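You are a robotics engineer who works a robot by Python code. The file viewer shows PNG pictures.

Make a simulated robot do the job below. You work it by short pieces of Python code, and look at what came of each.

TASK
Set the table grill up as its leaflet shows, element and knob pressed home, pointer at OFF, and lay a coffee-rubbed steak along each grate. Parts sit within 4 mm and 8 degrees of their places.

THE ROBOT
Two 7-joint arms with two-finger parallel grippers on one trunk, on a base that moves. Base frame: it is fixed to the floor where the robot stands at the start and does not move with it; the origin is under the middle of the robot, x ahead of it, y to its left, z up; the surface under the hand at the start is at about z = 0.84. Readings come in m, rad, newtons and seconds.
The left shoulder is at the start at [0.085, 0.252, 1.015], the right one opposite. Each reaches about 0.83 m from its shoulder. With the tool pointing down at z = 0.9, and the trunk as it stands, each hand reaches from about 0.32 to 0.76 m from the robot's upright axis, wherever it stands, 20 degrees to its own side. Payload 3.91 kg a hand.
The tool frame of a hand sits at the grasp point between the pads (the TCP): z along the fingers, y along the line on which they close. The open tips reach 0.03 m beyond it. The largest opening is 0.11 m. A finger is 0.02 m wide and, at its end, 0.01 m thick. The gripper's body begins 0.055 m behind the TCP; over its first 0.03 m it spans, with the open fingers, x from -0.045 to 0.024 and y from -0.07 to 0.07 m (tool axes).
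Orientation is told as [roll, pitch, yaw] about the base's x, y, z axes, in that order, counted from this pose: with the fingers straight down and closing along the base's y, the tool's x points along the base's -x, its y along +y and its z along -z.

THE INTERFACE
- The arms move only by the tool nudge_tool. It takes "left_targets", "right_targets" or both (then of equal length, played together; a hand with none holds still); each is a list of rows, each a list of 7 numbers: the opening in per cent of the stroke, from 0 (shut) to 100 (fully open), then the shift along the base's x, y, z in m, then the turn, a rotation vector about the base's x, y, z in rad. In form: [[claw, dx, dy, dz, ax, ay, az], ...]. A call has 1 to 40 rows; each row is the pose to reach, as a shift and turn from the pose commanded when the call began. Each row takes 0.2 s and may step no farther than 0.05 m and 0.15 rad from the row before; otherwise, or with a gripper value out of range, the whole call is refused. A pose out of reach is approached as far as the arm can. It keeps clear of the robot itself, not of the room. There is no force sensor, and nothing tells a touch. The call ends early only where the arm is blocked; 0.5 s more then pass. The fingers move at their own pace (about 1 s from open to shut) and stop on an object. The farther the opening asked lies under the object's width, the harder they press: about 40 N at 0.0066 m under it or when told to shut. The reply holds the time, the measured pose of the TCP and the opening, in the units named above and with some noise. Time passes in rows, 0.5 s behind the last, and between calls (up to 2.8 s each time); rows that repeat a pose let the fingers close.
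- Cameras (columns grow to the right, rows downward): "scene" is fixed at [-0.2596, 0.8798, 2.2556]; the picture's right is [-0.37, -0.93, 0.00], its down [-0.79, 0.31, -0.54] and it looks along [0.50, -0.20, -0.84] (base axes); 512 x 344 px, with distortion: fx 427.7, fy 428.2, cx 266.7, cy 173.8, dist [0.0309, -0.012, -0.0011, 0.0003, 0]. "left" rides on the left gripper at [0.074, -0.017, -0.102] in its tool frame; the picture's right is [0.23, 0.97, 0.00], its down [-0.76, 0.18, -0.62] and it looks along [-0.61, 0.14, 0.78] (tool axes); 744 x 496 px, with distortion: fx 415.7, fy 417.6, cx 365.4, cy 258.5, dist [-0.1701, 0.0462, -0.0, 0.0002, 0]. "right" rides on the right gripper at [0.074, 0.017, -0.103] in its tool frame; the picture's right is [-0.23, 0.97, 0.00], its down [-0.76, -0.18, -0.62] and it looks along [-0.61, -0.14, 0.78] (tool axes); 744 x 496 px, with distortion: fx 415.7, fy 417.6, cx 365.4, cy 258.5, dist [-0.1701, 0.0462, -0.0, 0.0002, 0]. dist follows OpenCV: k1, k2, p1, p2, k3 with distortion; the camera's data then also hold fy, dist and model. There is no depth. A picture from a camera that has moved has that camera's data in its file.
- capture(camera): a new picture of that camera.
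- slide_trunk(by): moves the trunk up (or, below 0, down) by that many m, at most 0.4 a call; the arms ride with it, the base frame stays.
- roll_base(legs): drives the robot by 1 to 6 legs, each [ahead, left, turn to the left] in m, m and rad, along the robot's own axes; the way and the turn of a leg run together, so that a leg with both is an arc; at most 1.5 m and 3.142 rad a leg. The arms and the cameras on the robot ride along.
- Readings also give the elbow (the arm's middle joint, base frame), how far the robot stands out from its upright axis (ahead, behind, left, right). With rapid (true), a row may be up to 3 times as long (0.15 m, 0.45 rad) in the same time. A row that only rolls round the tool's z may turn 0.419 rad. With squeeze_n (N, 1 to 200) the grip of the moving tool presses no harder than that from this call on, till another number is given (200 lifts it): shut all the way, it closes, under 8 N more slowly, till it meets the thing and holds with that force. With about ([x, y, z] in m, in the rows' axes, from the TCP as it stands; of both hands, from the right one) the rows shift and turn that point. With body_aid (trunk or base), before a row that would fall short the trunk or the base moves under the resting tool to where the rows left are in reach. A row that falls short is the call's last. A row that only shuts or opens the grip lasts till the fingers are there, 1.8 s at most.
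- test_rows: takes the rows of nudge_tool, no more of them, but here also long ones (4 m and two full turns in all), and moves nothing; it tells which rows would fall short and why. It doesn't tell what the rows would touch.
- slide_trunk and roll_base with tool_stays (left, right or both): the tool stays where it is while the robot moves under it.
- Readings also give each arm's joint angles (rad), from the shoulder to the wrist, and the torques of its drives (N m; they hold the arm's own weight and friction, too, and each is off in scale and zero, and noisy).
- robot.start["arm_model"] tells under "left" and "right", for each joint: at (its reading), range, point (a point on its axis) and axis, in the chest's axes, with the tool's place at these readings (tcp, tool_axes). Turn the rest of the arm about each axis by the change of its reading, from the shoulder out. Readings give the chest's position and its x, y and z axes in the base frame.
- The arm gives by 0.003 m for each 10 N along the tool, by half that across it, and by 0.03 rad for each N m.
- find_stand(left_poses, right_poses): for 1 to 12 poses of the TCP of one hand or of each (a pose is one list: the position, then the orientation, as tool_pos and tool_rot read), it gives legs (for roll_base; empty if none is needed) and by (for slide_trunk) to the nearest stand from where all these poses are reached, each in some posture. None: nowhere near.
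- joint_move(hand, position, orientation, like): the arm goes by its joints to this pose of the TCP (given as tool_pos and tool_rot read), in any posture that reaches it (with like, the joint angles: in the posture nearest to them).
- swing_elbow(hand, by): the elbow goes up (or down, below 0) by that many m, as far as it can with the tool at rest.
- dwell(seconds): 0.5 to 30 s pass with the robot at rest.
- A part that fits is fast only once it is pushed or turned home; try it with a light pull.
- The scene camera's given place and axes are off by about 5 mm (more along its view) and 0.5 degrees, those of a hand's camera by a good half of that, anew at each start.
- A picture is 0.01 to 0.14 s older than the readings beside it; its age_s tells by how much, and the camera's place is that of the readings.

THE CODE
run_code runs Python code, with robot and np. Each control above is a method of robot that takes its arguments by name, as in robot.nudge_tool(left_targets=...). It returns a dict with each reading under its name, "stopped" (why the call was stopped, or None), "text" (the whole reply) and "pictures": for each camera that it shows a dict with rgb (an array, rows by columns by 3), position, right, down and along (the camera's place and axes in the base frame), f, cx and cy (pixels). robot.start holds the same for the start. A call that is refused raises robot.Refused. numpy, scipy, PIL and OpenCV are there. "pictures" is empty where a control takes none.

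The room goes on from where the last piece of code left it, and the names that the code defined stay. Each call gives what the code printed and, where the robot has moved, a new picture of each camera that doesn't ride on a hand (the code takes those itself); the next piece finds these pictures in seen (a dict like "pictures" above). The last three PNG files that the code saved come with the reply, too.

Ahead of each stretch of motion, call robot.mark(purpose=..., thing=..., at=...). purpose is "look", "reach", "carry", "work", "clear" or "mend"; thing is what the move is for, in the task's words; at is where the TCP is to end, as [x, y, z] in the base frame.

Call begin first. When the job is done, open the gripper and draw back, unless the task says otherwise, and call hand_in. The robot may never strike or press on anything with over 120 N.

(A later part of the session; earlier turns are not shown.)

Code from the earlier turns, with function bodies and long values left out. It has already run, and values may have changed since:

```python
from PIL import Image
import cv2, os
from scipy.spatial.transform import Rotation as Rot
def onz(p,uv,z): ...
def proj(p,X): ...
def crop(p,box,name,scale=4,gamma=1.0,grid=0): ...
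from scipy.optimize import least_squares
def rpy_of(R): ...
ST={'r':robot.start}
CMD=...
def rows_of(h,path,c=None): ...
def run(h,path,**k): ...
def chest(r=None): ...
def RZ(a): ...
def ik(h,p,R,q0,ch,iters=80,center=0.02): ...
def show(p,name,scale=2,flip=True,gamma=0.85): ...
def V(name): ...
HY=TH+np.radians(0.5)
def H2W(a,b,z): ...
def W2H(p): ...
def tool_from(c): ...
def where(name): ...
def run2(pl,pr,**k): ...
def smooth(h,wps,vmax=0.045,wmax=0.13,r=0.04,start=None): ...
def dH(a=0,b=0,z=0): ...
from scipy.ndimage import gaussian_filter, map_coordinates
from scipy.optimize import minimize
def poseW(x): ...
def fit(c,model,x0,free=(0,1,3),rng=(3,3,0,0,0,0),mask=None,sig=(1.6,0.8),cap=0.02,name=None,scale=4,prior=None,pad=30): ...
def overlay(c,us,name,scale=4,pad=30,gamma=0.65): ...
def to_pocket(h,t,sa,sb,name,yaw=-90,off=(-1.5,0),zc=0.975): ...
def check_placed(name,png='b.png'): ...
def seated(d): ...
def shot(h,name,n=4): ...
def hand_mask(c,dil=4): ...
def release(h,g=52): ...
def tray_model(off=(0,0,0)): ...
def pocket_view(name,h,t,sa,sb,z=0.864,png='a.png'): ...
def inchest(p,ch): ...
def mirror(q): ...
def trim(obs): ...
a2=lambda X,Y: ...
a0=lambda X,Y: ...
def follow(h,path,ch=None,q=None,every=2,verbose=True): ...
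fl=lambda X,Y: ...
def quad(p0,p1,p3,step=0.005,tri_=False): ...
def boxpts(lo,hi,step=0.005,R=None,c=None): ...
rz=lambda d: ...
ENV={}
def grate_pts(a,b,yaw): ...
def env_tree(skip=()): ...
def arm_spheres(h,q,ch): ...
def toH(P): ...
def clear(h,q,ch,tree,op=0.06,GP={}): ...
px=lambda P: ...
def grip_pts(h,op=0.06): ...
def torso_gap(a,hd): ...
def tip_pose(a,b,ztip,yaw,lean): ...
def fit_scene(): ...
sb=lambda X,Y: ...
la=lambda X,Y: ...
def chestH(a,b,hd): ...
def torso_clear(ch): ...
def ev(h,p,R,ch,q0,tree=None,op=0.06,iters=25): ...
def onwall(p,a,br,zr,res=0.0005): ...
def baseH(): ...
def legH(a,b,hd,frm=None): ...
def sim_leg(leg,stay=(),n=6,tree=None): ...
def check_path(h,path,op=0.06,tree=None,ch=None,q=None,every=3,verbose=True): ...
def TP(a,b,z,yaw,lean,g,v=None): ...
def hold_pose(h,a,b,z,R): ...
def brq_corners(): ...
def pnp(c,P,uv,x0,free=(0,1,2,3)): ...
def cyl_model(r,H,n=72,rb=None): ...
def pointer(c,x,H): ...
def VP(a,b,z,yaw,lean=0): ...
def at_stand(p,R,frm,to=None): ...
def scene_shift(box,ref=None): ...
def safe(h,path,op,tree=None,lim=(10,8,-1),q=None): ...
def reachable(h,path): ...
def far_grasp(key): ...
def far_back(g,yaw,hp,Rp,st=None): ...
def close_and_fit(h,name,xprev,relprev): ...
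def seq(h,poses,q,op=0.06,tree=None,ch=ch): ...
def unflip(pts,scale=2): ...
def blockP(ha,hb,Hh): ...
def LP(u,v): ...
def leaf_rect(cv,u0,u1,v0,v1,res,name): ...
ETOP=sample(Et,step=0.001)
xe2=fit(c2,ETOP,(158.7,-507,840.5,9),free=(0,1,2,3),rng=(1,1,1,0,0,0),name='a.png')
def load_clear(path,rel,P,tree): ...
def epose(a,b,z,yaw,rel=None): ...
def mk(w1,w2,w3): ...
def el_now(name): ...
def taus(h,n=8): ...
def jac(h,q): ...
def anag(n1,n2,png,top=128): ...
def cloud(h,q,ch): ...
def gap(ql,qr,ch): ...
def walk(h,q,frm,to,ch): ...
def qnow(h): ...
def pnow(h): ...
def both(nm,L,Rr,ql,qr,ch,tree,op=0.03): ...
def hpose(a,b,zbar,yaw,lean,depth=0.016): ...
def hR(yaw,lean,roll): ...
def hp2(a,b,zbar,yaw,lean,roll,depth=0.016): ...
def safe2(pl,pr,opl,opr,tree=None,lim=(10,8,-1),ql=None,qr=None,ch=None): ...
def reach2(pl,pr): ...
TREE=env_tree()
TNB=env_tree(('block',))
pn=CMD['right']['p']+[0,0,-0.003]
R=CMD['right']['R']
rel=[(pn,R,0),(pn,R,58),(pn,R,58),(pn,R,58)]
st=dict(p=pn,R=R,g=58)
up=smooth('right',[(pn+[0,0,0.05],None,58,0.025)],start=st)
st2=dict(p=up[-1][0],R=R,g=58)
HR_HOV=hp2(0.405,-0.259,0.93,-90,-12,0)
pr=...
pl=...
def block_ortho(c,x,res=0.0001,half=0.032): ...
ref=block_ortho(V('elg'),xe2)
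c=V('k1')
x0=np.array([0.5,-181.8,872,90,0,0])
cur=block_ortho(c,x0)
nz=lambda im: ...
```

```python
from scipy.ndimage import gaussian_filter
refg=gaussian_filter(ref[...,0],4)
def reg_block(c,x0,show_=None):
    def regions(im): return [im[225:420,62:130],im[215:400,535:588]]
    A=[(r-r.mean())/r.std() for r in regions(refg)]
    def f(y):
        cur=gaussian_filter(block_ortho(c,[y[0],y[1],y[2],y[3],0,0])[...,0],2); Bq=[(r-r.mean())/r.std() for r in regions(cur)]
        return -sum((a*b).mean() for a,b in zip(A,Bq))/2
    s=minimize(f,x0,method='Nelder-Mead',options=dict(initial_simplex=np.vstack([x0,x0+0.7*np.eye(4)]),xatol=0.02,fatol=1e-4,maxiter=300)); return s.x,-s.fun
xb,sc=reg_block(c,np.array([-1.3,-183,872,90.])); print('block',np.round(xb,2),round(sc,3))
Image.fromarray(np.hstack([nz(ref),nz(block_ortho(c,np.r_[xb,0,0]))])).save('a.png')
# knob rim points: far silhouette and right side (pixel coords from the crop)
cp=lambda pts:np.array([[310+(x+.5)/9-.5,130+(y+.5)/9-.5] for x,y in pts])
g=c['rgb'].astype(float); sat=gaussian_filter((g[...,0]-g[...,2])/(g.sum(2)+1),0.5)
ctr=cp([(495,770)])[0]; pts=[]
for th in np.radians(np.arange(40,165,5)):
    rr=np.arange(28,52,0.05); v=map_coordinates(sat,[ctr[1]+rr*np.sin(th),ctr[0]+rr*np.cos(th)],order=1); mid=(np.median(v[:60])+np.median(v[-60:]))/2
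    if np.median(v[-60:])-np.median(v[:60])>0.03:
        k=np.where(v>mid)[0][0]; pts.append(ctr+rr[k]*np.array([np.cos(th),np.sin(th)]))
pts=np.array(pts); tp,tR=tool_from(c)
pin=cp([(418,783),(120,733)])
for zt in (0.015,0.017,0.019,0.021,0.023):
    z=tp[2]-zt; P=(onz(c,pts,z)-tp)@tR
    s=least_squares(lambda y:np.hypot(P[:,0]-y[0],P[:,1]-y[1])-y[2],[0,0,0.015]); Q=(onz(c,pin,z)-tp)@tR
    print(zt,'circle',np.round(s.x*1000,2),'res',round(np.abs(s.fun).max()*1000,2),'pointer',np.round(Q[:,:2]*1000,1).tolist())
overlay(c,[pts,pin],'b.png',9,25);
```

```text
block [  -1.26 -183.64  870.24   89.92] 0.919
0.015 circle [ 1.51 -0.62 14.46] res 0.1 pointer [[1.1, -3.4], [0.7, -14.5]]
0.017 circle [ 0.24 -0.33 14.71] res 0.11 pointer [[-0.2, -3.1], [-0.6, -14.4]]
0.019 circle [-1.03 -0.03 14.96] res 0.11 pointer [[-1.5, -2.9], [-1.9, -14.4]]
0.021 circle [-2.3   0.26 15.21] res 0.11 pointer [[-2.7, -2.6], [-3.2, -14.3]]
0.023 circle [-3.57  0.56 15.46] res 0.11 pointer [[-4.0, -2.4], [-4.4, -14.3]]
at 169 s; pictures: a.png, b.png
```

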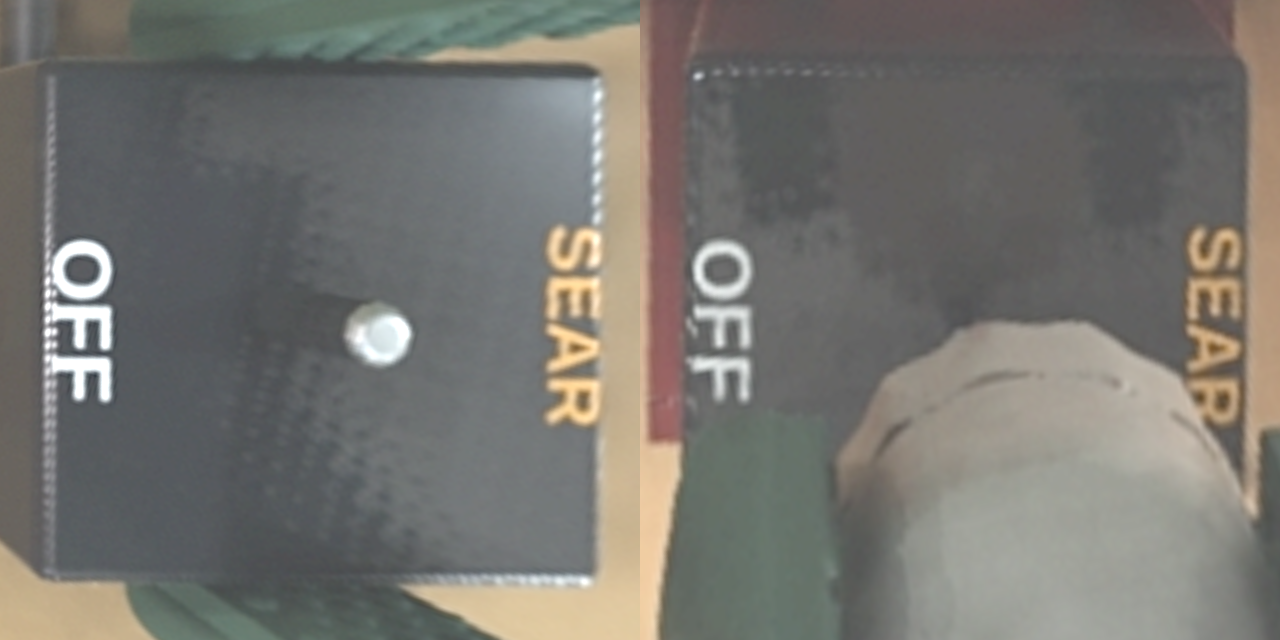

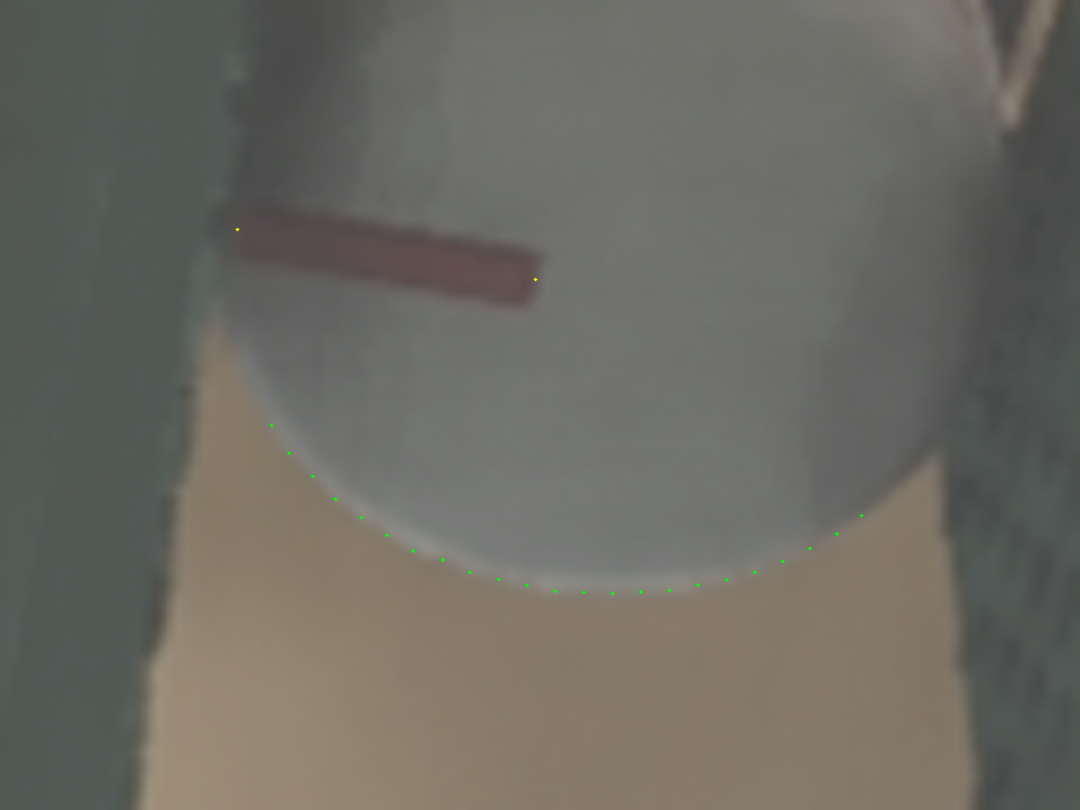

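```python
def knob_now(name,xb0):
    shot('left',name,8); tp,tR=where(name); xb,sc=reg_block(V(name),xb0); k=W2H(tp+tR@np.array([-0.00105,0,0.0362]))*1000
    print('block',np.round(xb,2),round(sc,2),'knob bottom',np.round(k,2),'to go',np.round([xb[0]-k[0],xb[1]-k[1],xb[2]+47.5-k[2]],2)); return xb,k
p0=CMD['left']['p'].copy(); R=CMD['left']['R']
run('left',[(p0+dH(-0.002,-0.002,-0.012),R,0),(p0+dH(-0.0025,-0.0023,-0.022),R,0),(p0+dH(-0.0025,-0.0023,-0.028),R,0)])
shot('left','k2',8); tp,tR=where('k2'); c=V('k2'); print(W2H(tp+tR@np.array([-0.00105,0,0.0362]))*1000)
Image.fromarray(np.hstack([nz(ref),nz(block_ortho(c,np.r_[xb,0,0]))])).save('a.png'); show(c,'b.png',gamma=0.6)
```

```text
left pos [0.5164 0.3066 0.9636] rpy [-0.001 -0.006 -1.283] w 0.0307 err mm [ 1.1  0.8 -1.4] deg [-0.35 -0.04 -0.01]
   q [ 2.133 -0.134 -1.415  1.724  1.63  -1.71  -0.152] tau [13.67 -0.13  8.25 -0.23  0.12  0.05 -0.19]
k2 tool(cam) H [  -2.5 -181.8  966.1] rpy [ -0.2   -0.27 -91.6 ] minus reading [-1.3  0.5  2.5] minus cmd [-0.   1.   1.1]
[  -2.7038 -183.0504  929.8675]
at 170 s; pictures: scene, a.png, b.png
```

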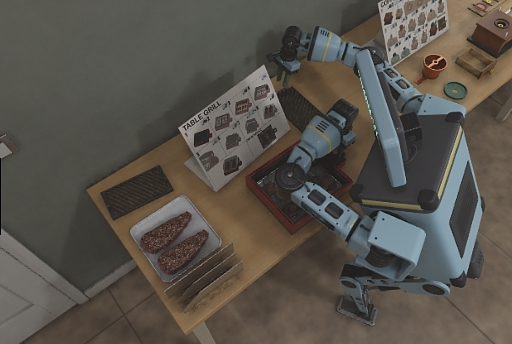

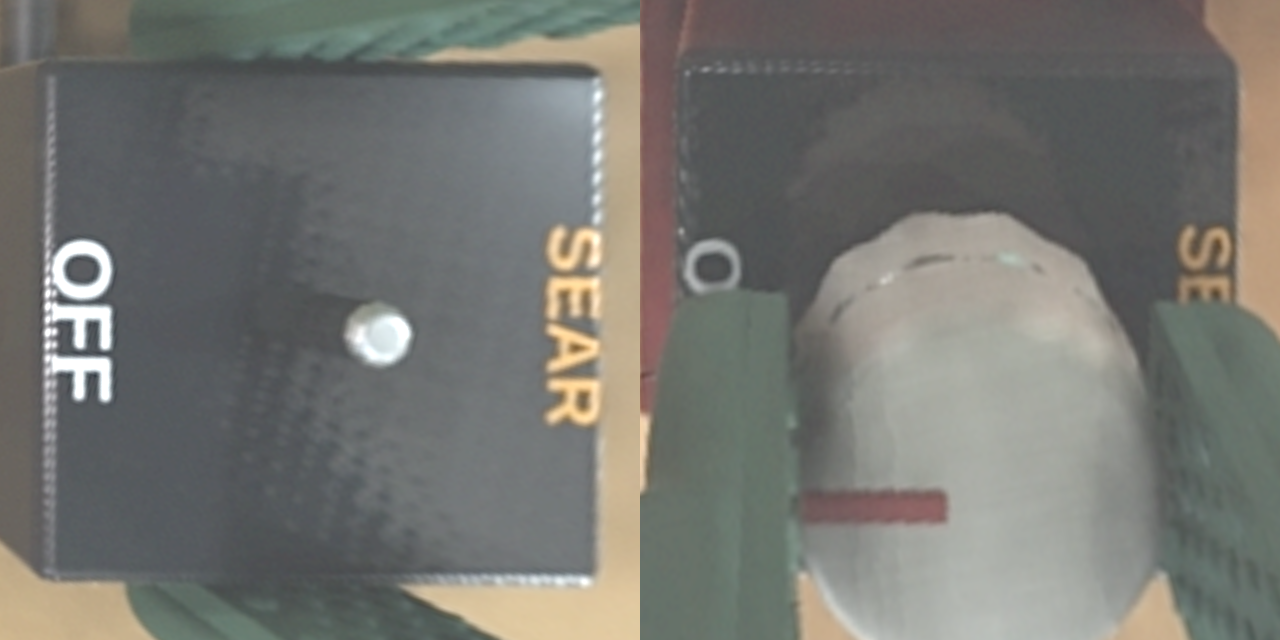

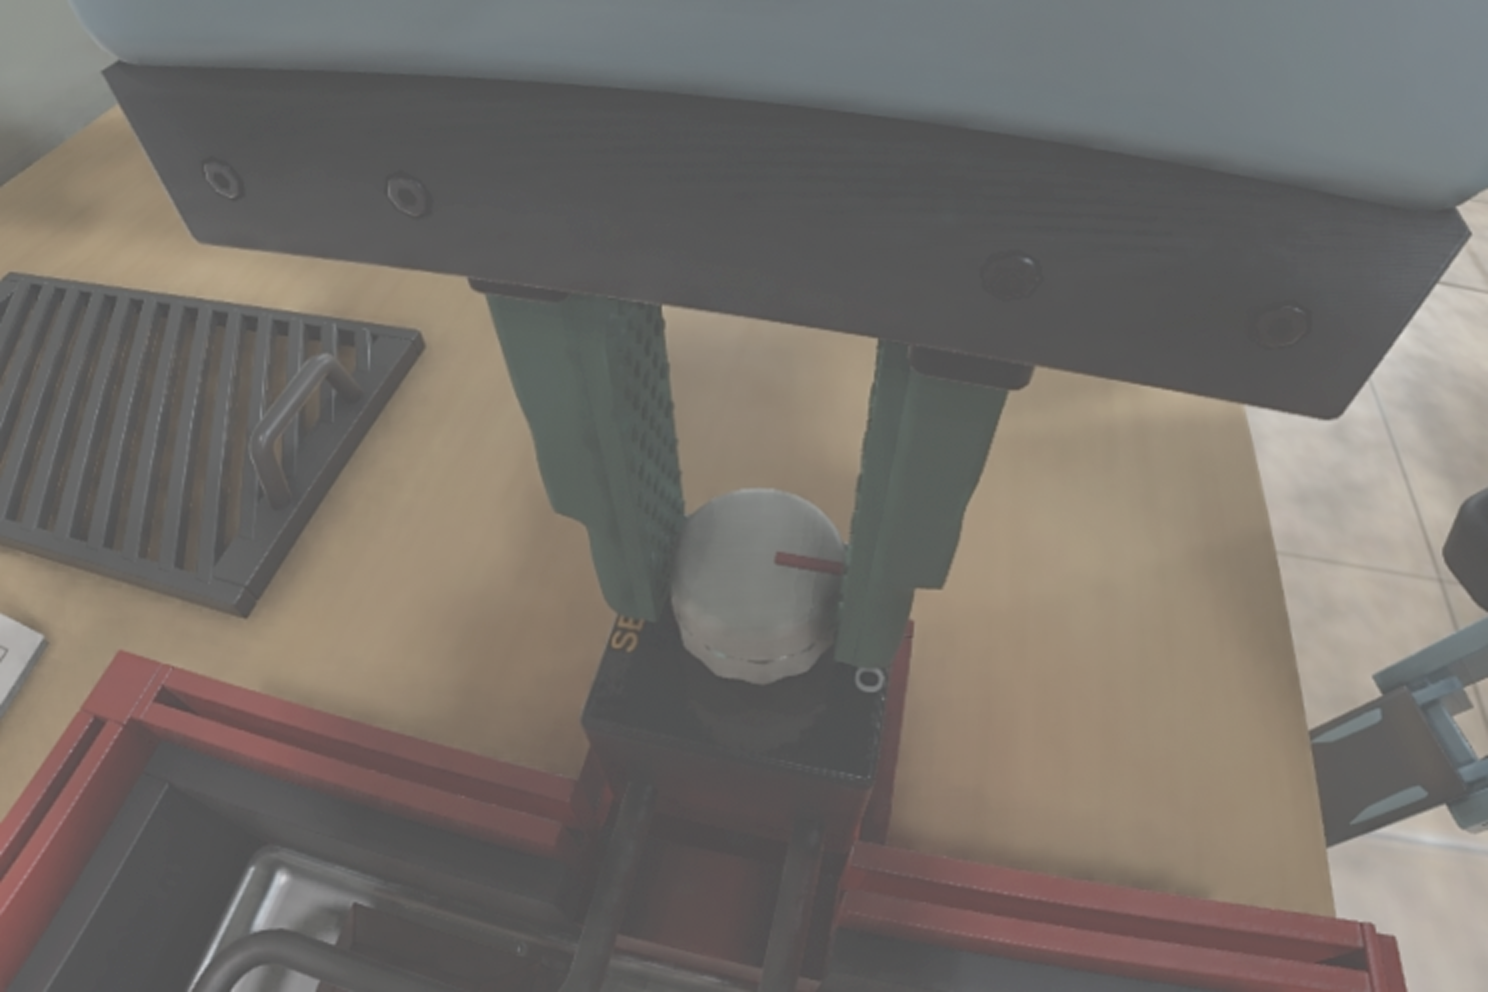

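```python
p0=CMD['left']['p'].copy(); R=CMD['left']['R']; PK0=p0+dH(0.0005,-0.0003,0)
run('left',[(PK0+[0,0,-dz],R,0) for dz in (0.003,0.0065,0.010)])
shot('left','k3',8); tp,tR=where('k3'); c=V('k3'); print(W2H(tp+tR@np.array([-0.00105,0,0.0362]))*1000)
Image.fromarray(np.hstack([nz(ref),nz(block_ortho(c,[-2.15,-183.4,870.8,89.9,0,0]))])).save('a.png'); anag('k2','k3','b.png')
```

```text
left pos [0.5165 0.3083 0.956 ] rpy [ 0.001  0.    -1.282] w 0.0307 err mm [0.6 2.6 1. ] deg [ 0.02 -0.05  0.05]
   q [ 2.122 -0.136 -1.429  1.726  1.613 -1.703 -0.152] tau [12.64 -1.43  7.66  0.7   0.34  0.75 -0.13]
k3 tool(cam) H [  -1.9 -181.6  959.1] rpy [  0.     0.12 -91.54] minus reading [-1.3 -0.8  3.1] minus cmd [0.1 1.5 4.1]
[  -1.9608 -182.6084  922.9207]
at 171 s; pictures: scene, a.png, b.png
```

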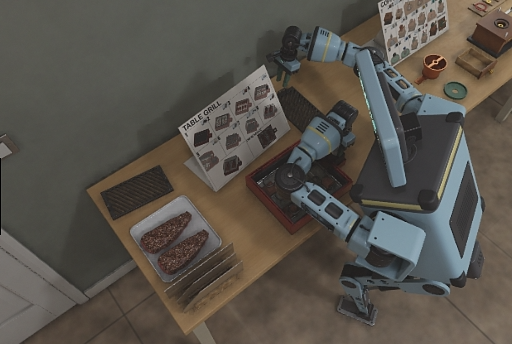

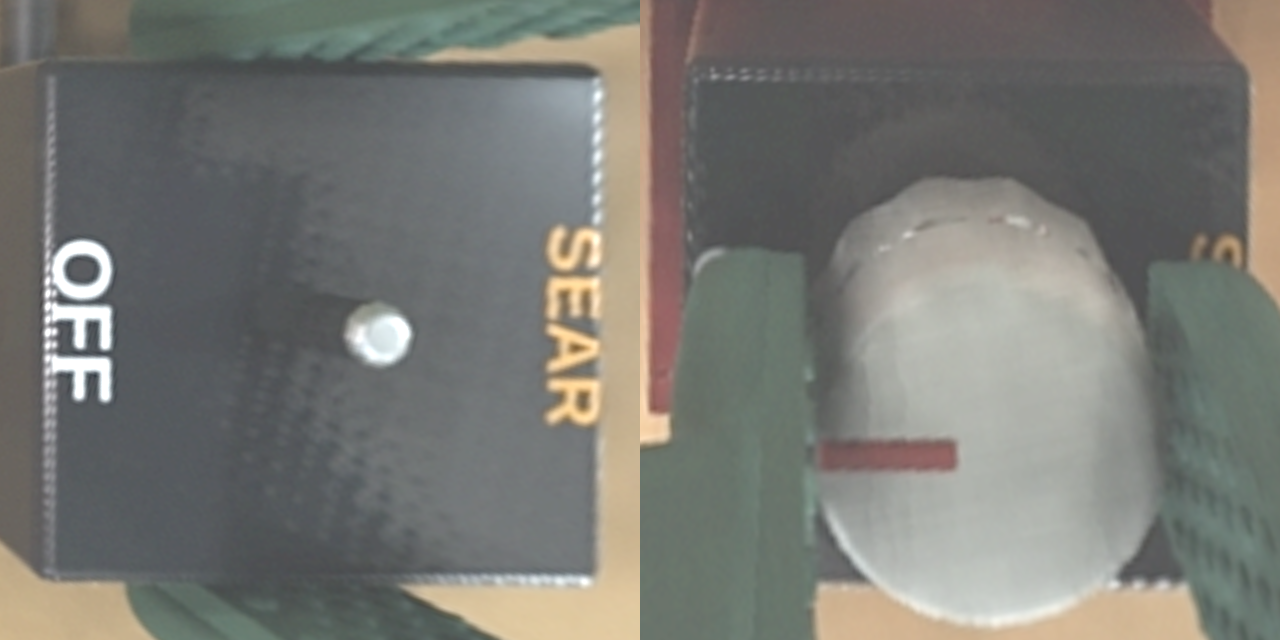

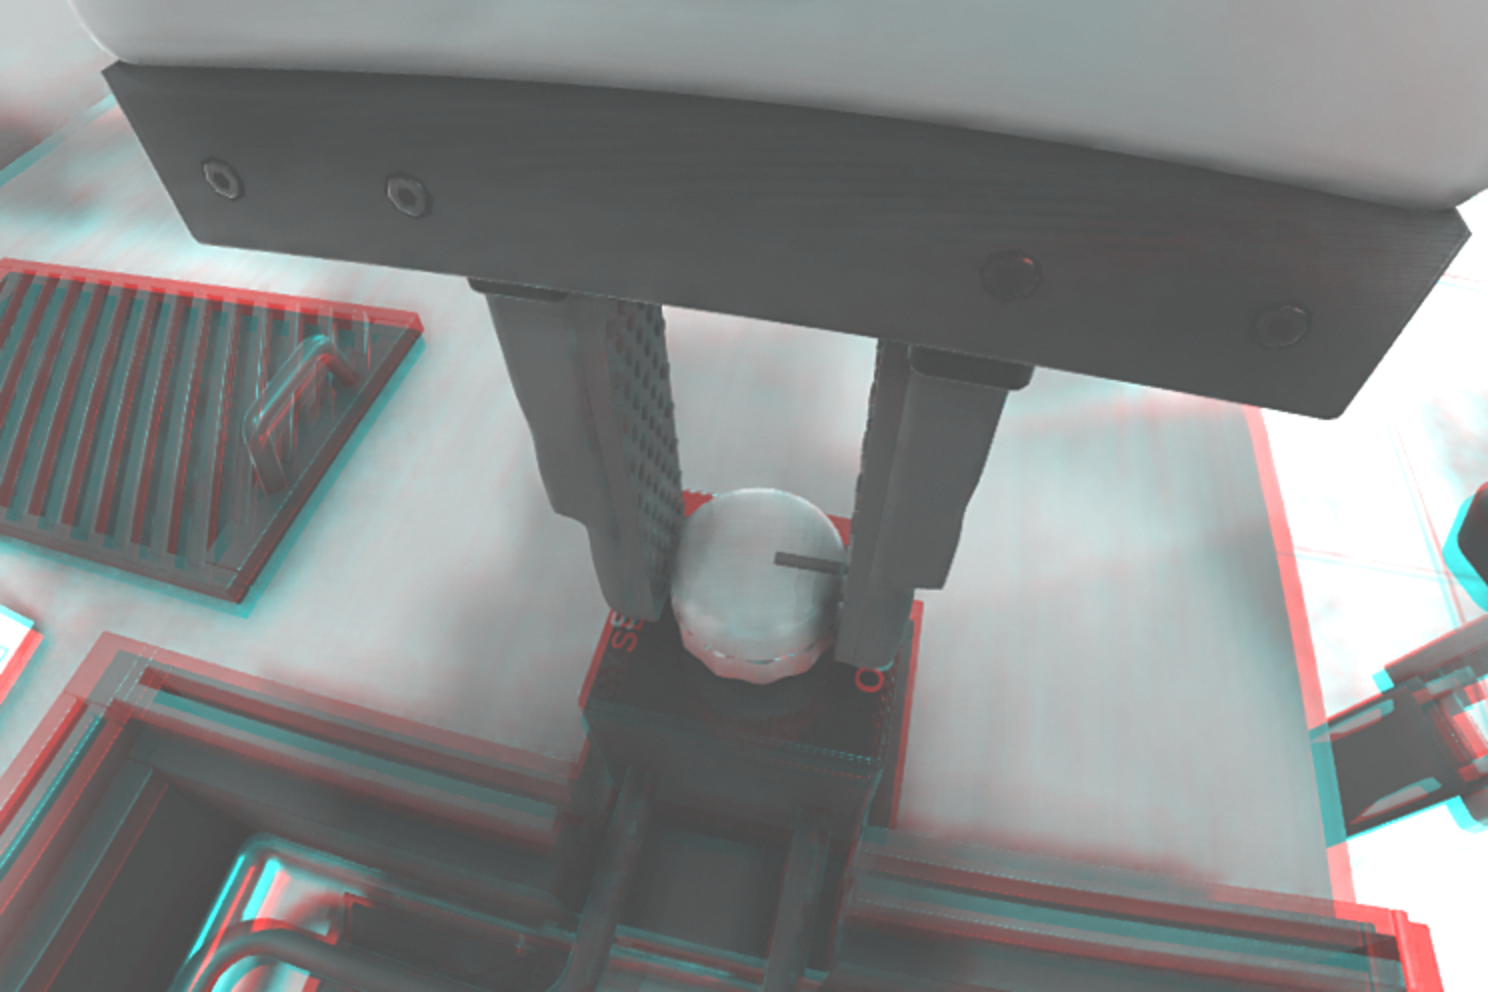

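```python
PK1=CMD['left']['p']+dH(0,0.0009,0); R=CMD['left']['R']
robot.mark(purpose='work',thing='knob',at=(PK1-[0,0,0.003]).tolist())
run('left',[(PK1+[0,0,-dz],R,0) for dz in (0.002,0.005,0.008,0.011)])
J=jac('left',qnow('left')); dt=np.array(ST['r']['left_joint torques'])[:4]-np.array([13.65,0.4,8.1,-0.15]); print('Fz',(J[:4,2]@dt)/(J[:4,2]@J[:4,2]))
shot('left','k4',8); tp,tR=where('k4'); c=V('k4'); print(W2H(tp+tR@np.array([-0.00105,0,0.0362]))*1000)
Image.fromarray(np.hstack([nz(ref),nz(block_ortho(c,[-2.15,-183.4,870.8,89.9,0,0]))])).save('a.png'); anag('k3','k4','b.png')
```

```text
left pos [0.5165 0.3084 0.9559] rpy [ 0.003 -0.001 -1.282] w 0.0307 err mm [ 0.9  1.9 11.9] deg [-0.01 -0.18  0.05]
   q [ 2.119 -0.134 -1.429  1.726  1.609 -1.703 -0.154] tau [ 5.18 -1.46 -0.39  1.16  0.34  0.91 -0.06]
Fz -27.92167805530644
k4 tool(cam) H [  -0.7 -181.1  958.6] rpy [  0.16  -0.04 -91.51] minus reading [-0.2 -0.4  2.7] minus cmd [ 1.3  1.1 14.6]
[  -0.6739 -182.208   922.3706]
at 172 s; pictures: scene, a.png, b.png
```

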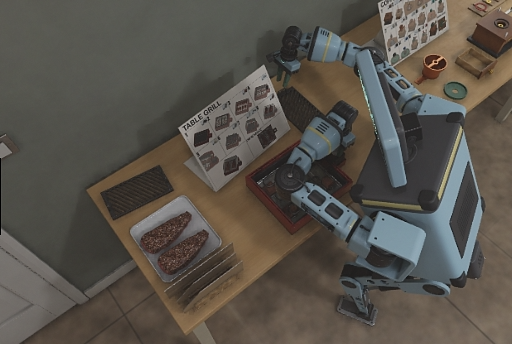

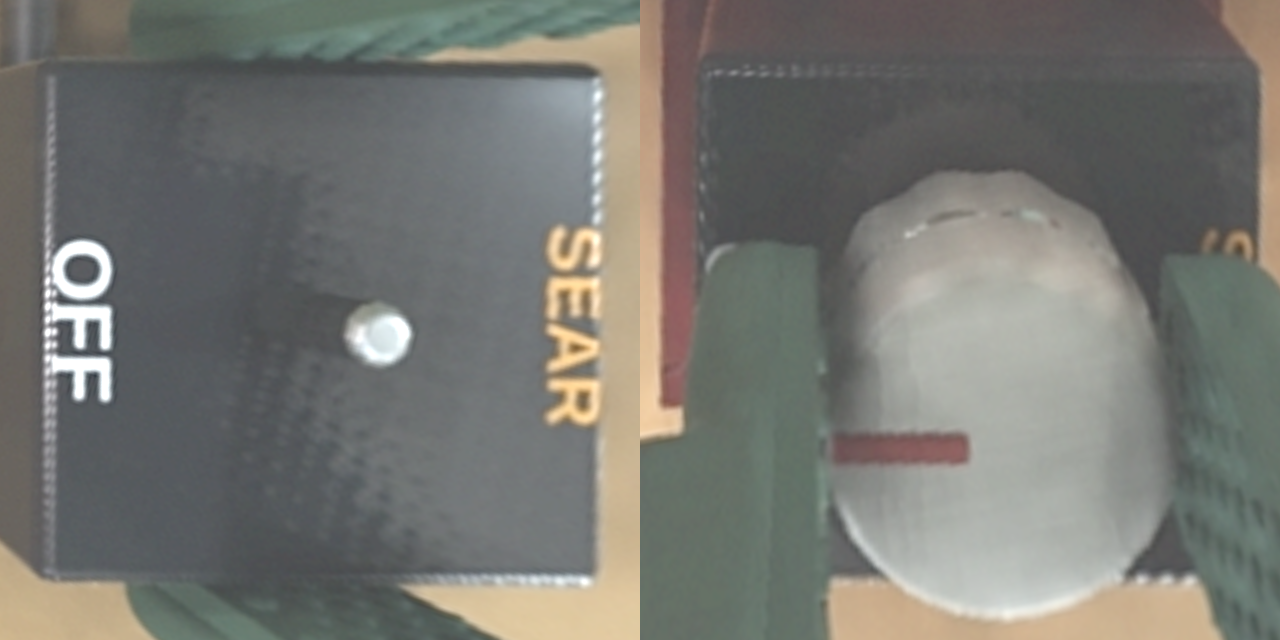

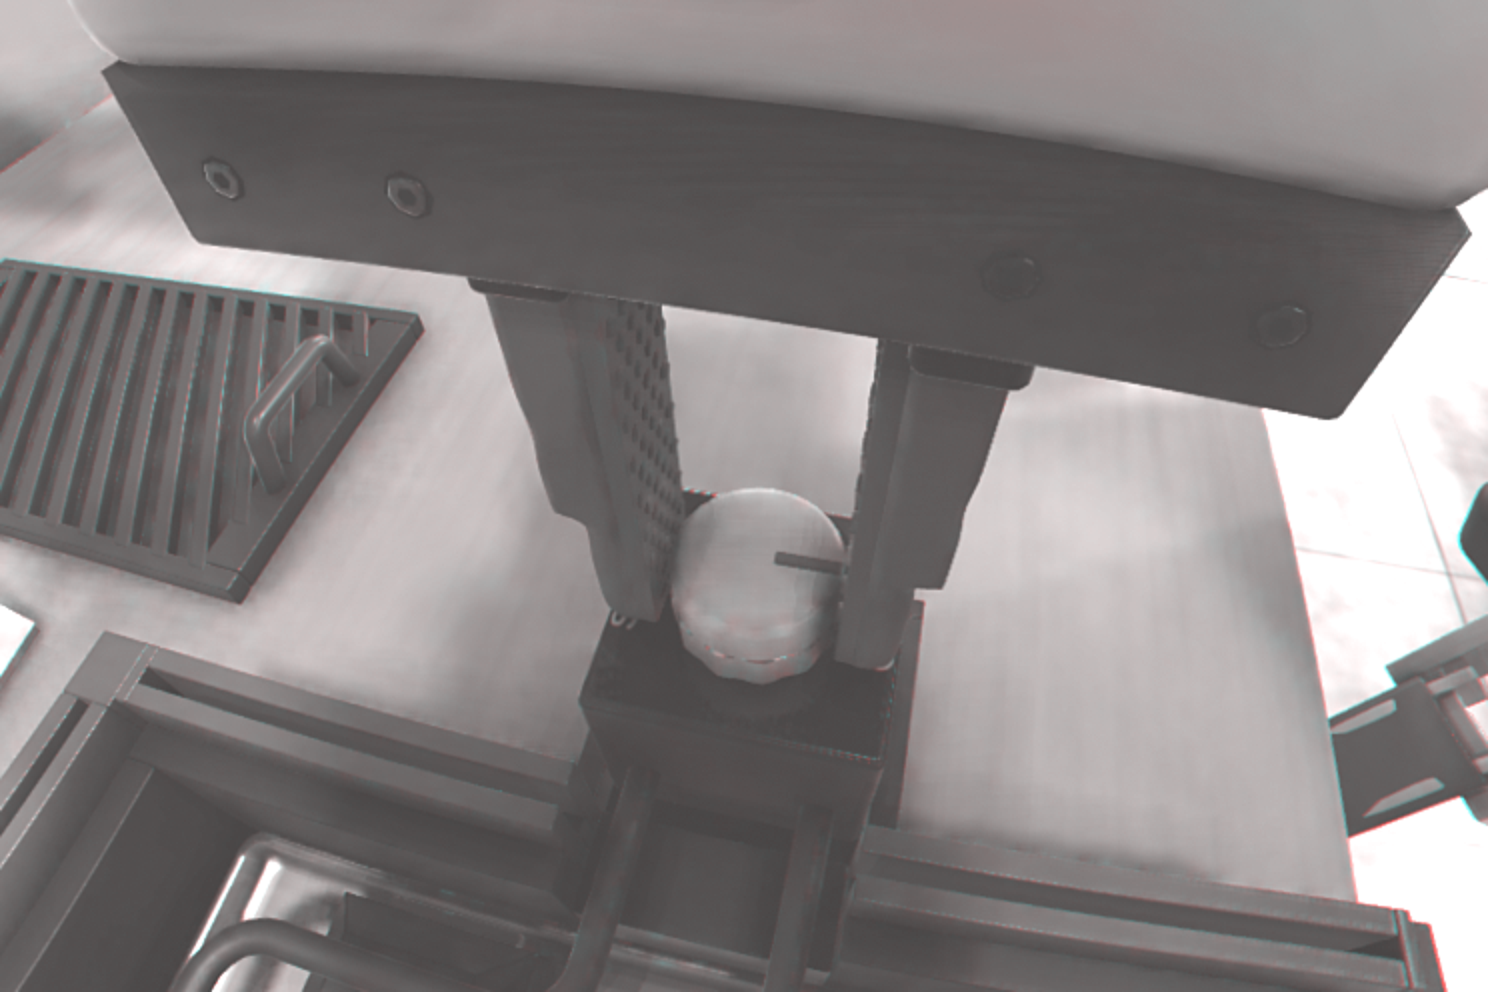

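```python
pc=PK1+dH(0.0005,0.001,0.001)
run('left',[(pc+[0,0,-0.006],R,0),(pc+[0,0,-0.001],R,0),(pc+[0,0,0.003],R,0)])
dt=np.array(ST['r']['left_joint torques'])[:4]-np.array([13.65,0.4,8.1,-0.15]); print('Fz',(J[:4,2]@dt)/(J[:4,2]@J[:4,2]))
shot('left','k5',8); where('k5'); anag('k4','k5','b.png')
```

```text
left pos [0.5157 0.3082 0.9588] rpy [ 0.001 -0.003 -1.281] w 0.0307 err mm [-0.1  0.6 -0.2] deg [-0.15 -0.1   0.1 ]
   q [ 2.122 -0.134 -1.421  1.726  1.616 -1.709 -0.154] tau [14.37 -0.68  8.7   0.11  0.19 -0.11 -0.17]
Fz 2.0842611070281767
k5 tool(cam) H [  -0.8 -182.8  961.9] rpy [ -0.05  -0.19 -91.44] minus reading [ 0.6 -2.2  3.1] minus cmd [ 0.7 -1.6  2.9]
at 173 s; pictures: scene, b.png
```

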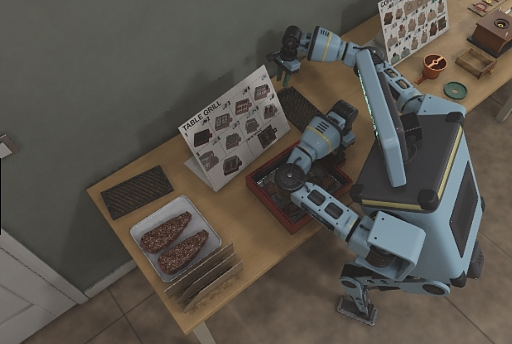

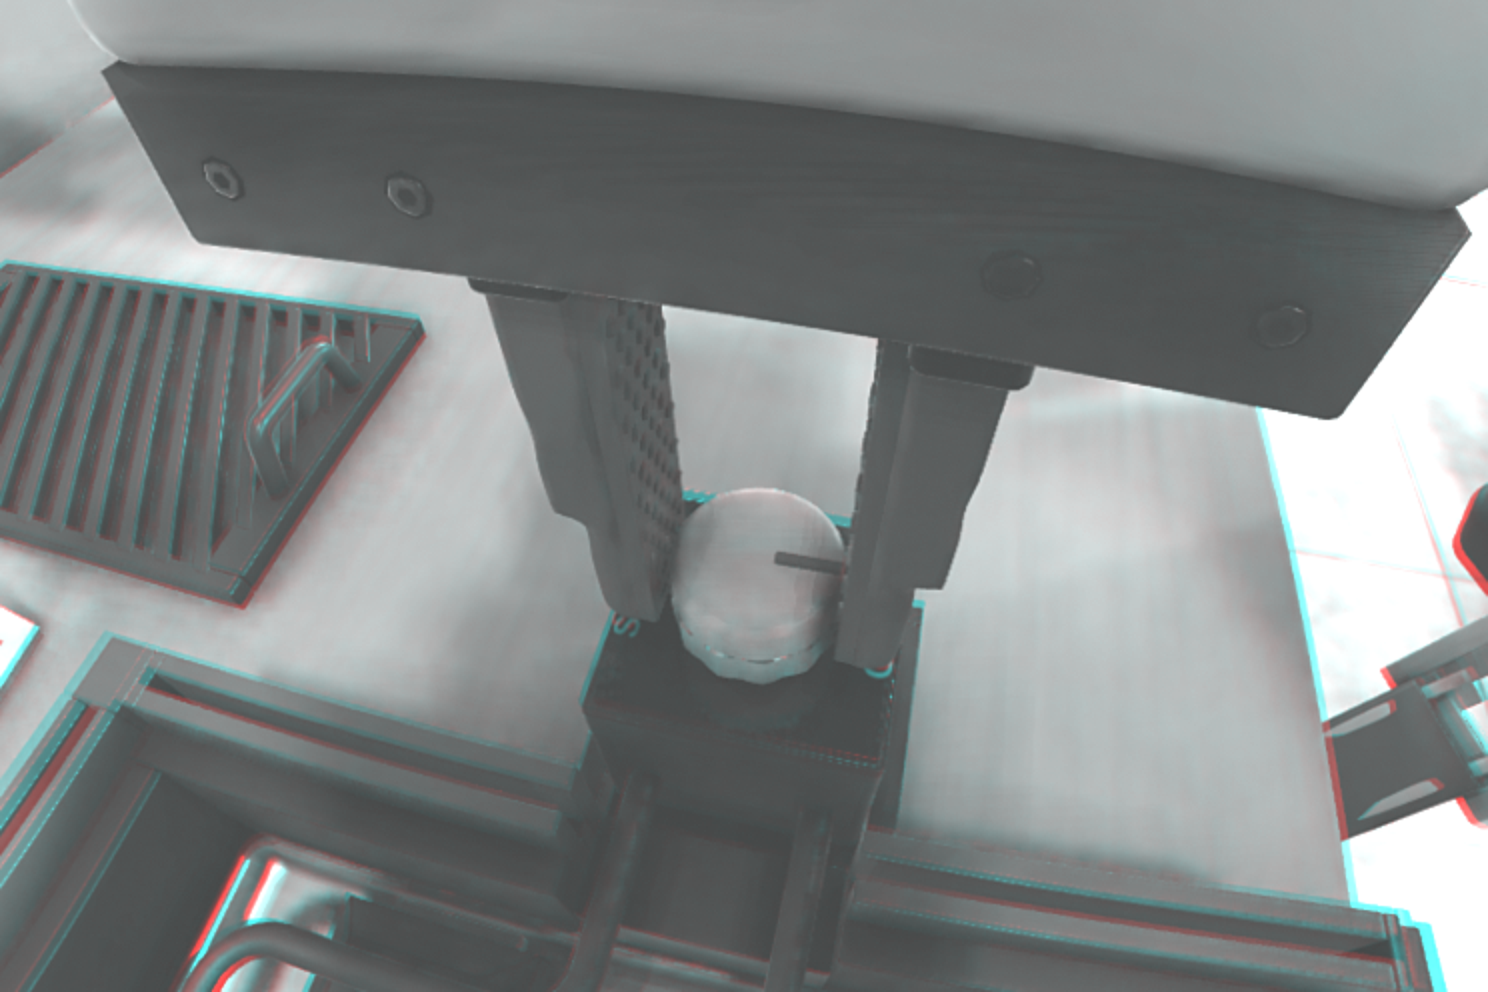

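```python
def knob_mask(c):
    tp,tR=tool_from(c); th=np.linspace(0,2*np.pi,40); P=np.vstack([np.c_[0.018*np.cos(th)-0.002,0.018*np.sin(th),np.full(40,z)] for z in (0.018,0.041)])@tR.T+tp
    m=np.zeros(c['rgb'].shape[:2],np.uint8); cv2.fillConvexPoly(m,cv2.convexHull(np.round(proj(c,P)).astype(np.int32)),1); return m>0
for n in ('k1','k2','k3','k4','k5'):
    c=V(n); tp,tR=tool_from(c); x=fit(c,ETOP,(-1.3,-183.4,871,90),free=(0,1,2,3),rng=(1.5,1.5,1.5,0,0,0),mask=knob_mask(c),name='a.png' if n=='k4' else None,scale=7)
    t,Rb=poseW(x); top=t+[0,0,0.0475]; print(n,np.round(x[:4],2),round(fit.score,2),'block top in tool frame',np.round(tR.T@(top-tp)*1000,2))
c=V('k1'); tp,tR=tool_from(c)
e=cp([(480,213),(680,252),(280,272),(830,380),(158,400)]); d_=cp([(485,312),(280,368),(712,368),(820,470)])
for z in (0.034,0.036,0.038,0.040,0.042):
    P=(onz(c,e,tp[2]-z)-tp)@tR; s=least_squares(lambda y:np.hypot(P[:,0]-y[0],P[:,1]-y[1])-y[2],[0,0,0.015]); print('skirt corners',z,np.round(s.x*1000,2),np.round(s.fun*1000,2))
for z in (0.026,0.028,0.030,0.032,0.034):
    P=(onz(c,d_,tp[2]-z)-tp)@tR; s=least_squares(lambda y:np.hypot(P[:,0]-y[0],P[:,1]-y[1])-y[2],[0,0,0.015]); print('dashes',z,np.round(s.x*1000,2))
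c=V('LKc'); where('LKc'); where('LK'); crop(V('LK'),(280,100,450,290),'b.png',scale=6,gamma=0.7); crop(V('k4'),(290,100,460,290),'c.png',scale=6,gamma=0.5)
```

```text
k1 [  -0.54 -182.71  873.43   91.26] 0.63 block top in tool frame [-2.55 -1.71 73.61]
k2 [  -2.04 -184.09  872.85   89.59] 0.6 block top in tool frame [-2.02  0.73 45.72]
k3 [  -2.08 -184.34  874.06   89.51] 0.6 block top in tool frame [-2.78 -0.07 37.56]
k4 [  -0.91 -184.1   873.61   89.34] 0.6 block top in tool frame [-2.95 -0.19 37.46]
k5 [  -0.17 -184.05  873.5    91.86] 0.5 block top in tool frame [-1.07  0.68 40.91]
skirt corners 0.034 [ 0.24 -0.05 15.73] [-0.03 -0.    0.04  0.01 -0.02]
skirt corners 0.036 [-0.87  0.21 15.96] [-0.03 -0.    0.04  0.01 -0.02]
skirt corners 0.038 [-1.98  0.47 16.19] [-0.03 -0.    0.04  0.01 -0.02]
skirt corners 0.04 [-3.09  0.73 16.42] [-0.03 -0.    0.04  0.01 -0.02]
skirt corners 0.042 [-4.2   0.99 16.66] [-0.03 -0.    0.04  0.01 -0.02]
dashes 0.026 [ 0.56 -0.29 15.01]
dashes 0.028 [-0.62 -0.02 15.25]
dashes 0.03 [-1.79  0.26 15.48]
dashes 0.032 [-2.97  0.53 15.72]
dashes 0.034 [-4.14  0.81 15.96]
LKc tool(cam) H [437.8 322.2 879.2] rpy [ -0.     0.03 -82.75] minus reading [-0.5 -0.1  3.1] minus cmd [439.3 503.4 -79.8]
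LK tool(cam) H [439.4 322.4 878.7] rpy [ -0.03  -0.12 -82.76] minus reading [ 0.8 -0.4  2.3] minus cmd [440.9 503.6 -80.3]
at 173 s; pictures: a.png, b.png, c.png
```

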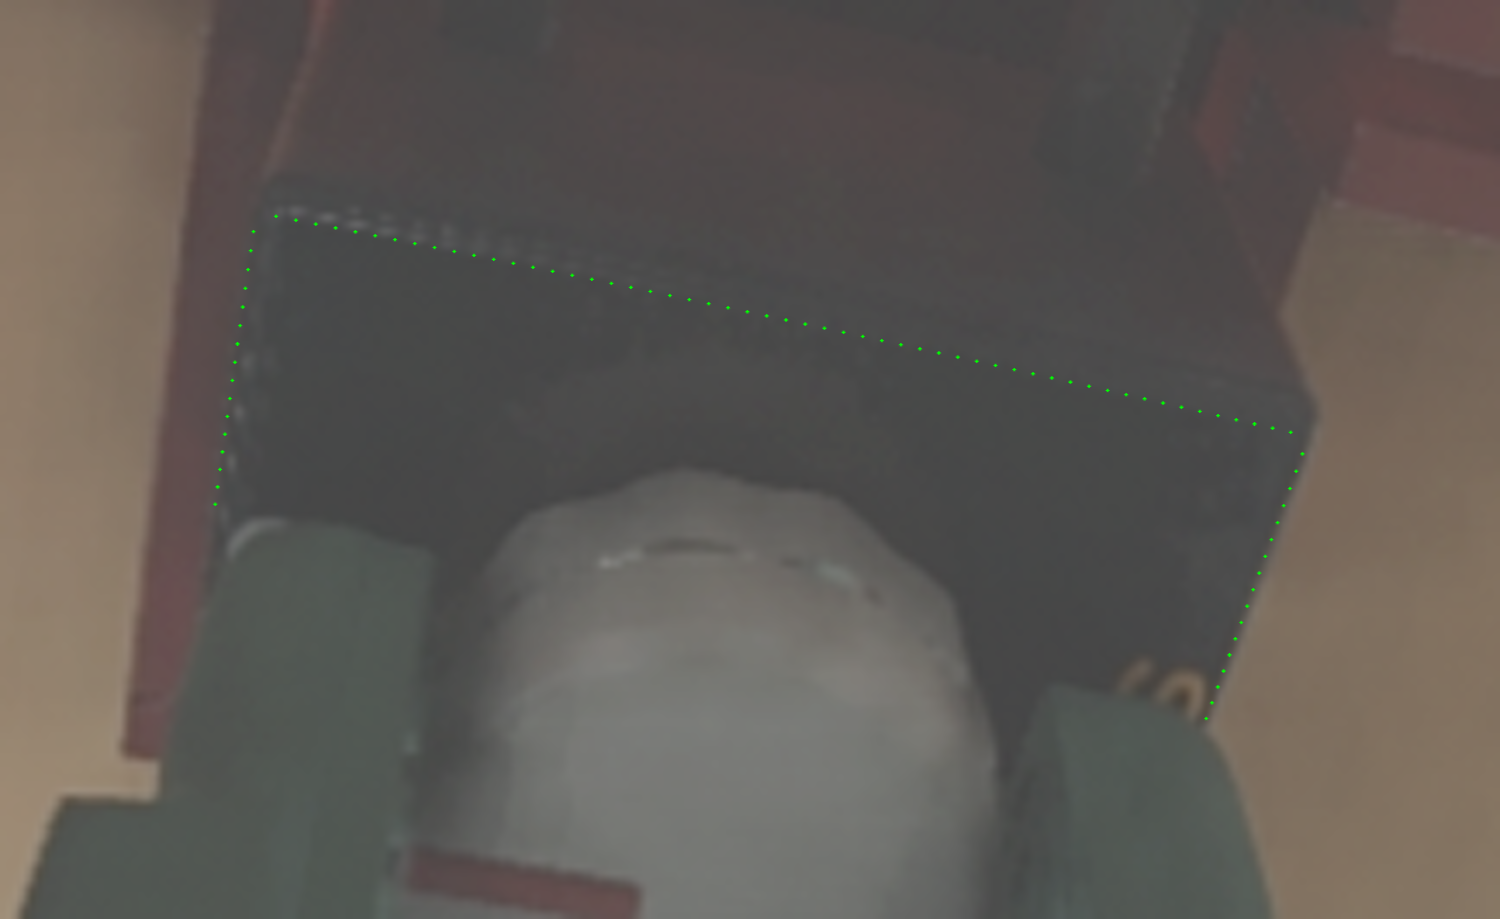

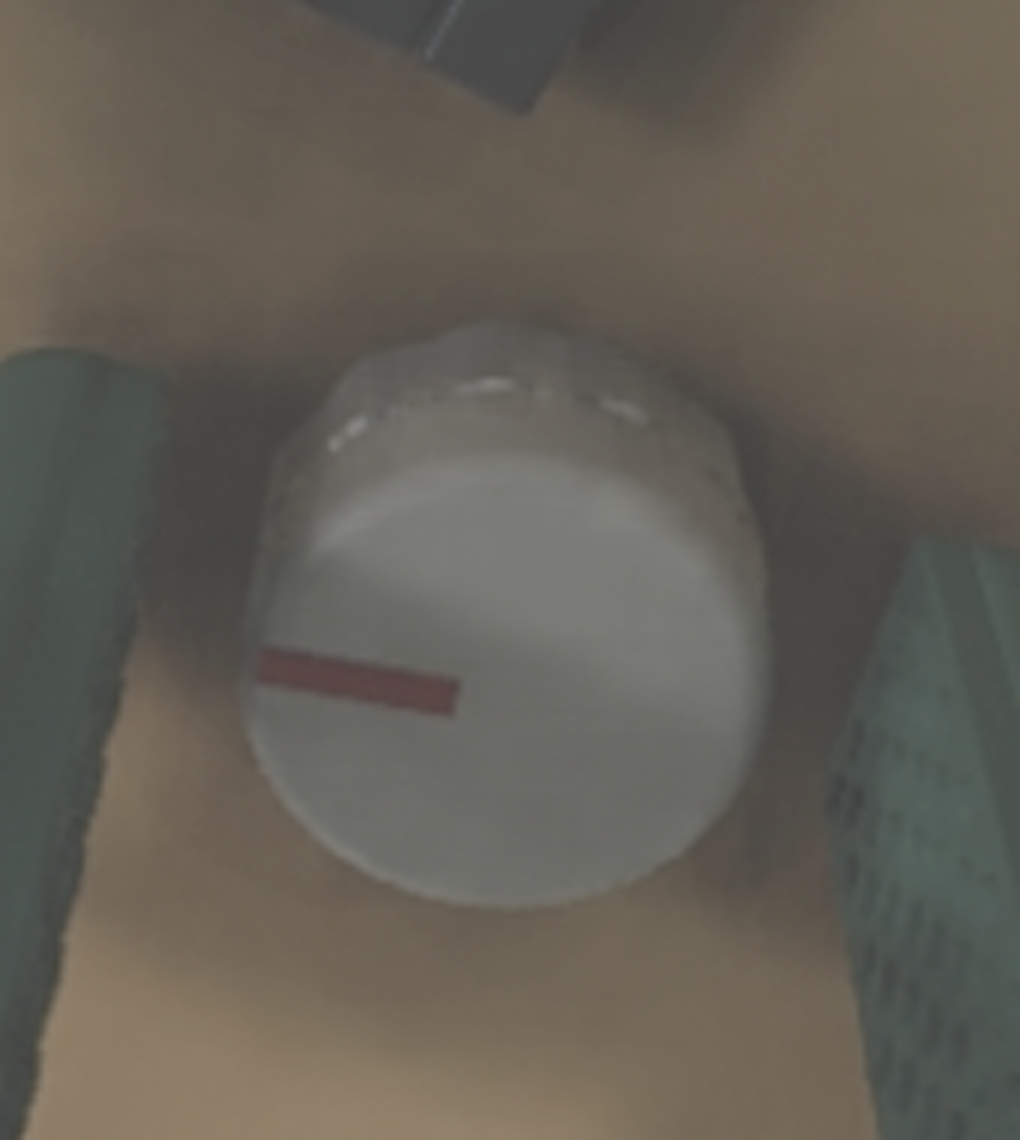

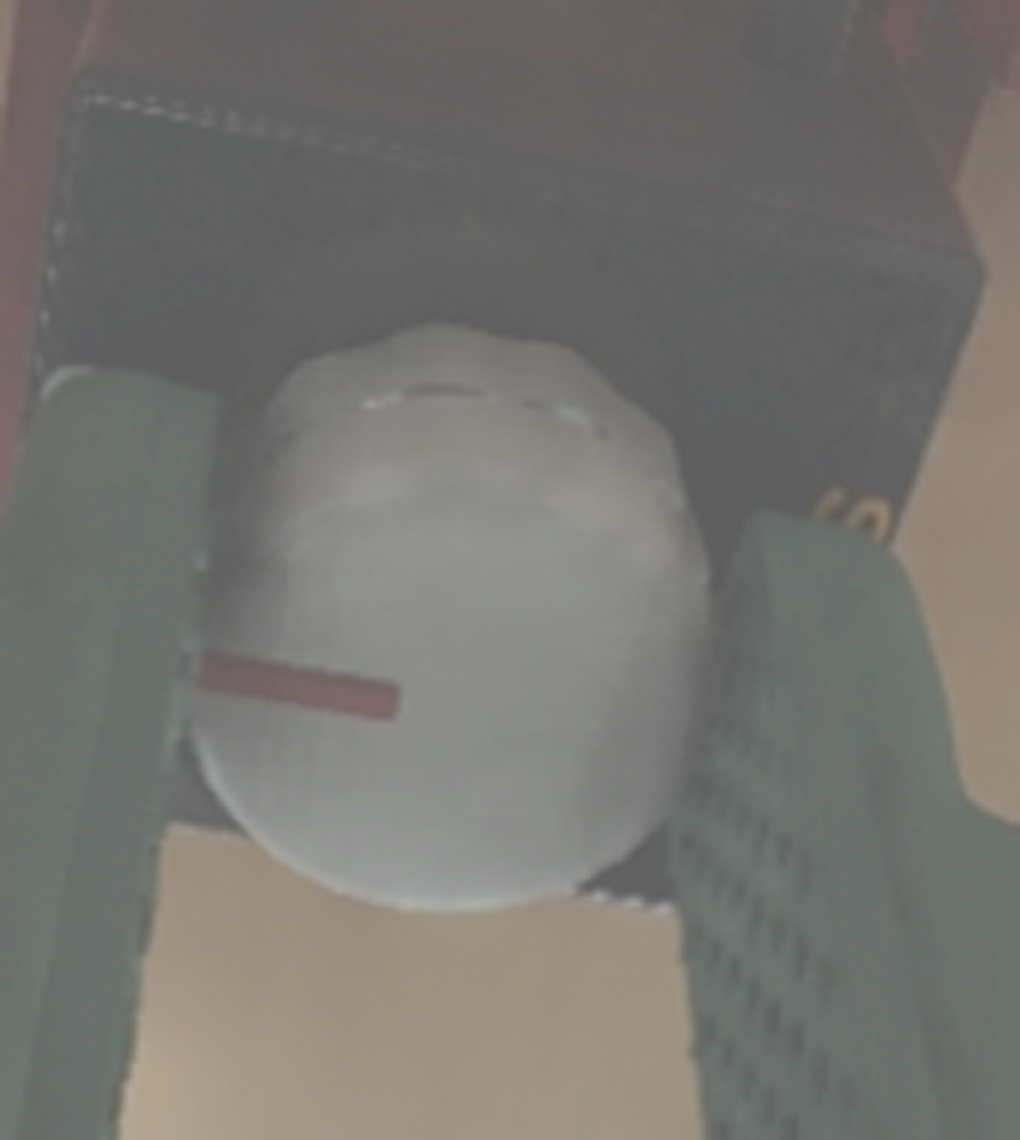

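```python
def track(n1,n2,feats,win=15):
    """feats: [(u,v,z)] in view n1 (raw pixels); returns the pose of n2's camera in n1's frame"""
    c1,c2=V(n1),V(n2); g=lambda c:np.clip((c['rgb'].astype(np.float32)@np.array([.5,.3,.2],np.float32))/255,0,1)**0.6*255
    a,b=g(c1).astype(np.uint8),g(c2).astype(np.uint8); F=np.array(feats,float)
    X=np.array([onz(c1,f[:2],f[2]) for f in F]); p0=F[:,:2].astype(np.float32); guess=proj(c2,X).astype(np.float32)
    p1,stt,er=cv2.calcOpticalFlowPyrLK(a,b,p0,guess.copy(),winSize=(win,win),maxLevel=1,flags=cv2.OPTFLOW_USE_INITIAL_FLOW,criteria=(3,60,0.001))
    def moved(y):
        Rr=Rot.from_rotvec(y[3:]).as_matrix(); tp,_=tool_from(c2); d=dict(c2); d['position']=tp+y[:3]+Rr@(c2['position']-tp)
        for k in ('right','down','along'): d[k]=Rr@np.array(c2[k])
        return d
    s=least_squares(lambda y:np.r_[(proj(moved(y),X)-p1).ravel(),y[3:]*30],np.zeros(6),loss='soft_l1',f_scale=0.3); track.res=np.abs(s.fun[:-3]).reshape(-1,2).max(1)
    return moved(s.x)
c=V('k4'); fz=lambda pts,z:[(u,v,z) for u,v in unflip(pts)]
feats=fz([(104,632),(157,647),(143,670),(88,702),(120,700),(860,828),(852,852),(1395,912),(1425,925),(1398,960),(570,765),(562,815)],0.917)+fz([(580,702),(880,765),(690,492),(848,517)],0.9195)+fz([(418,315),(240,595),(366,320),(330,312),(210,562),(175,552),(140,542),(297,305),(262,300)],0.853)+fz([(922,602)],0.885)
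kb=np.array([-0.00105,0,0.0362]); t4,R4=tool_from(c); k4=W2H(t4+R4@kb)*1000
for n in ('k2','k3','k5'):
    d=track('k4',n,feats); t,Rr=tool_from(d); print(n,'knob vs k4',np.round(W2H(t+Rr@kb)*1000-k4,2),'rpy',np.round(np.degrees(rpy_of(RZ(-HY)@Rr)),2),'res',np.round(np.median(track.res),2),np.round(track.res.max(),2))
print(np.round(np.degrees(rpy_of(RZ(-HY)@R4)),2))
```

```text
k2 knob vs k4 [-0.86 -0.8   8.23] rpy [ -0.14  -0.2  -91.55] res 0.17 9.8
k3 knob vs k4 [-0.12 -0.12  0.24] rpy [  0.04   0.11 -91.52] res 0.25 0.64
k5 knob vs k4 [ 0.09 -0.16  3.03] rpy [  0.02  -0.08 -91.53] res 0.26 3.2
[  0.16  -0.04 -91.51]
at 173 s; pictures: none, as the robot has not moved
```

```python
pc2=CMD['left']['p']+dH(0,0.0013,0); R=CMD['left']['R']
robot.mark(purpose='work',thing='knob',at=(pc2-[0,0,0.004]).tolist())
run('left',[(pc2+[0,0,-dz],R,0) for dz in (0.0005,0.004,0.008,0.012,0.016,0.019)])
dt=np.array(ST['r']['left_joint torques'])[:4]-np.array([13.65,0.4,8.1,-0.15]); print('Fz',(J[:4,2]@dt)/(J[:4,2]@J[:4,2]))
shot('left','k6',8); where('k6'); anag('k4','k6','b.png')
d=track('k4','k6',feats); t,Rr=tool_from(d); print('knob vs k4',np.round(W2H(t+Rr@kb)*1000-k4,2),'rpy',np.round(np.degrees(rpy_of(RZ(-HY)@Rr)),2),'res',np.round(np.median(track.res),2))
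```

```text
left pos [0.5161 0.3092 0.9546] rpy [ 0.006 -0.006 -1.281] w 0.0308 err mm [ 0.7  0.3 14.6] deg [-0.23 -0.43  0.11]
   q [ 2.112 -0.129 -1.426  1.73   1.602 -1.703 -0.155] tau [ 4.27 -1.7  -2.41  0.73 -0.1   0.35 -0.05]
Fz -32.917838909476025
k6 tool(cam) H [  -1.2 -181.6  956.7] rpy [  0.33  -0.34 -91.54] minus reading [-0.5 -1.7  2.1] minus cmd [ 0.3 -1.7 16.7]
knob vs k4 [ 0.02  0.44 -0.38] rpy [  0.27  -0.38 -91.53] res 0.14
at 174 s; pictures: scene, b.png
```

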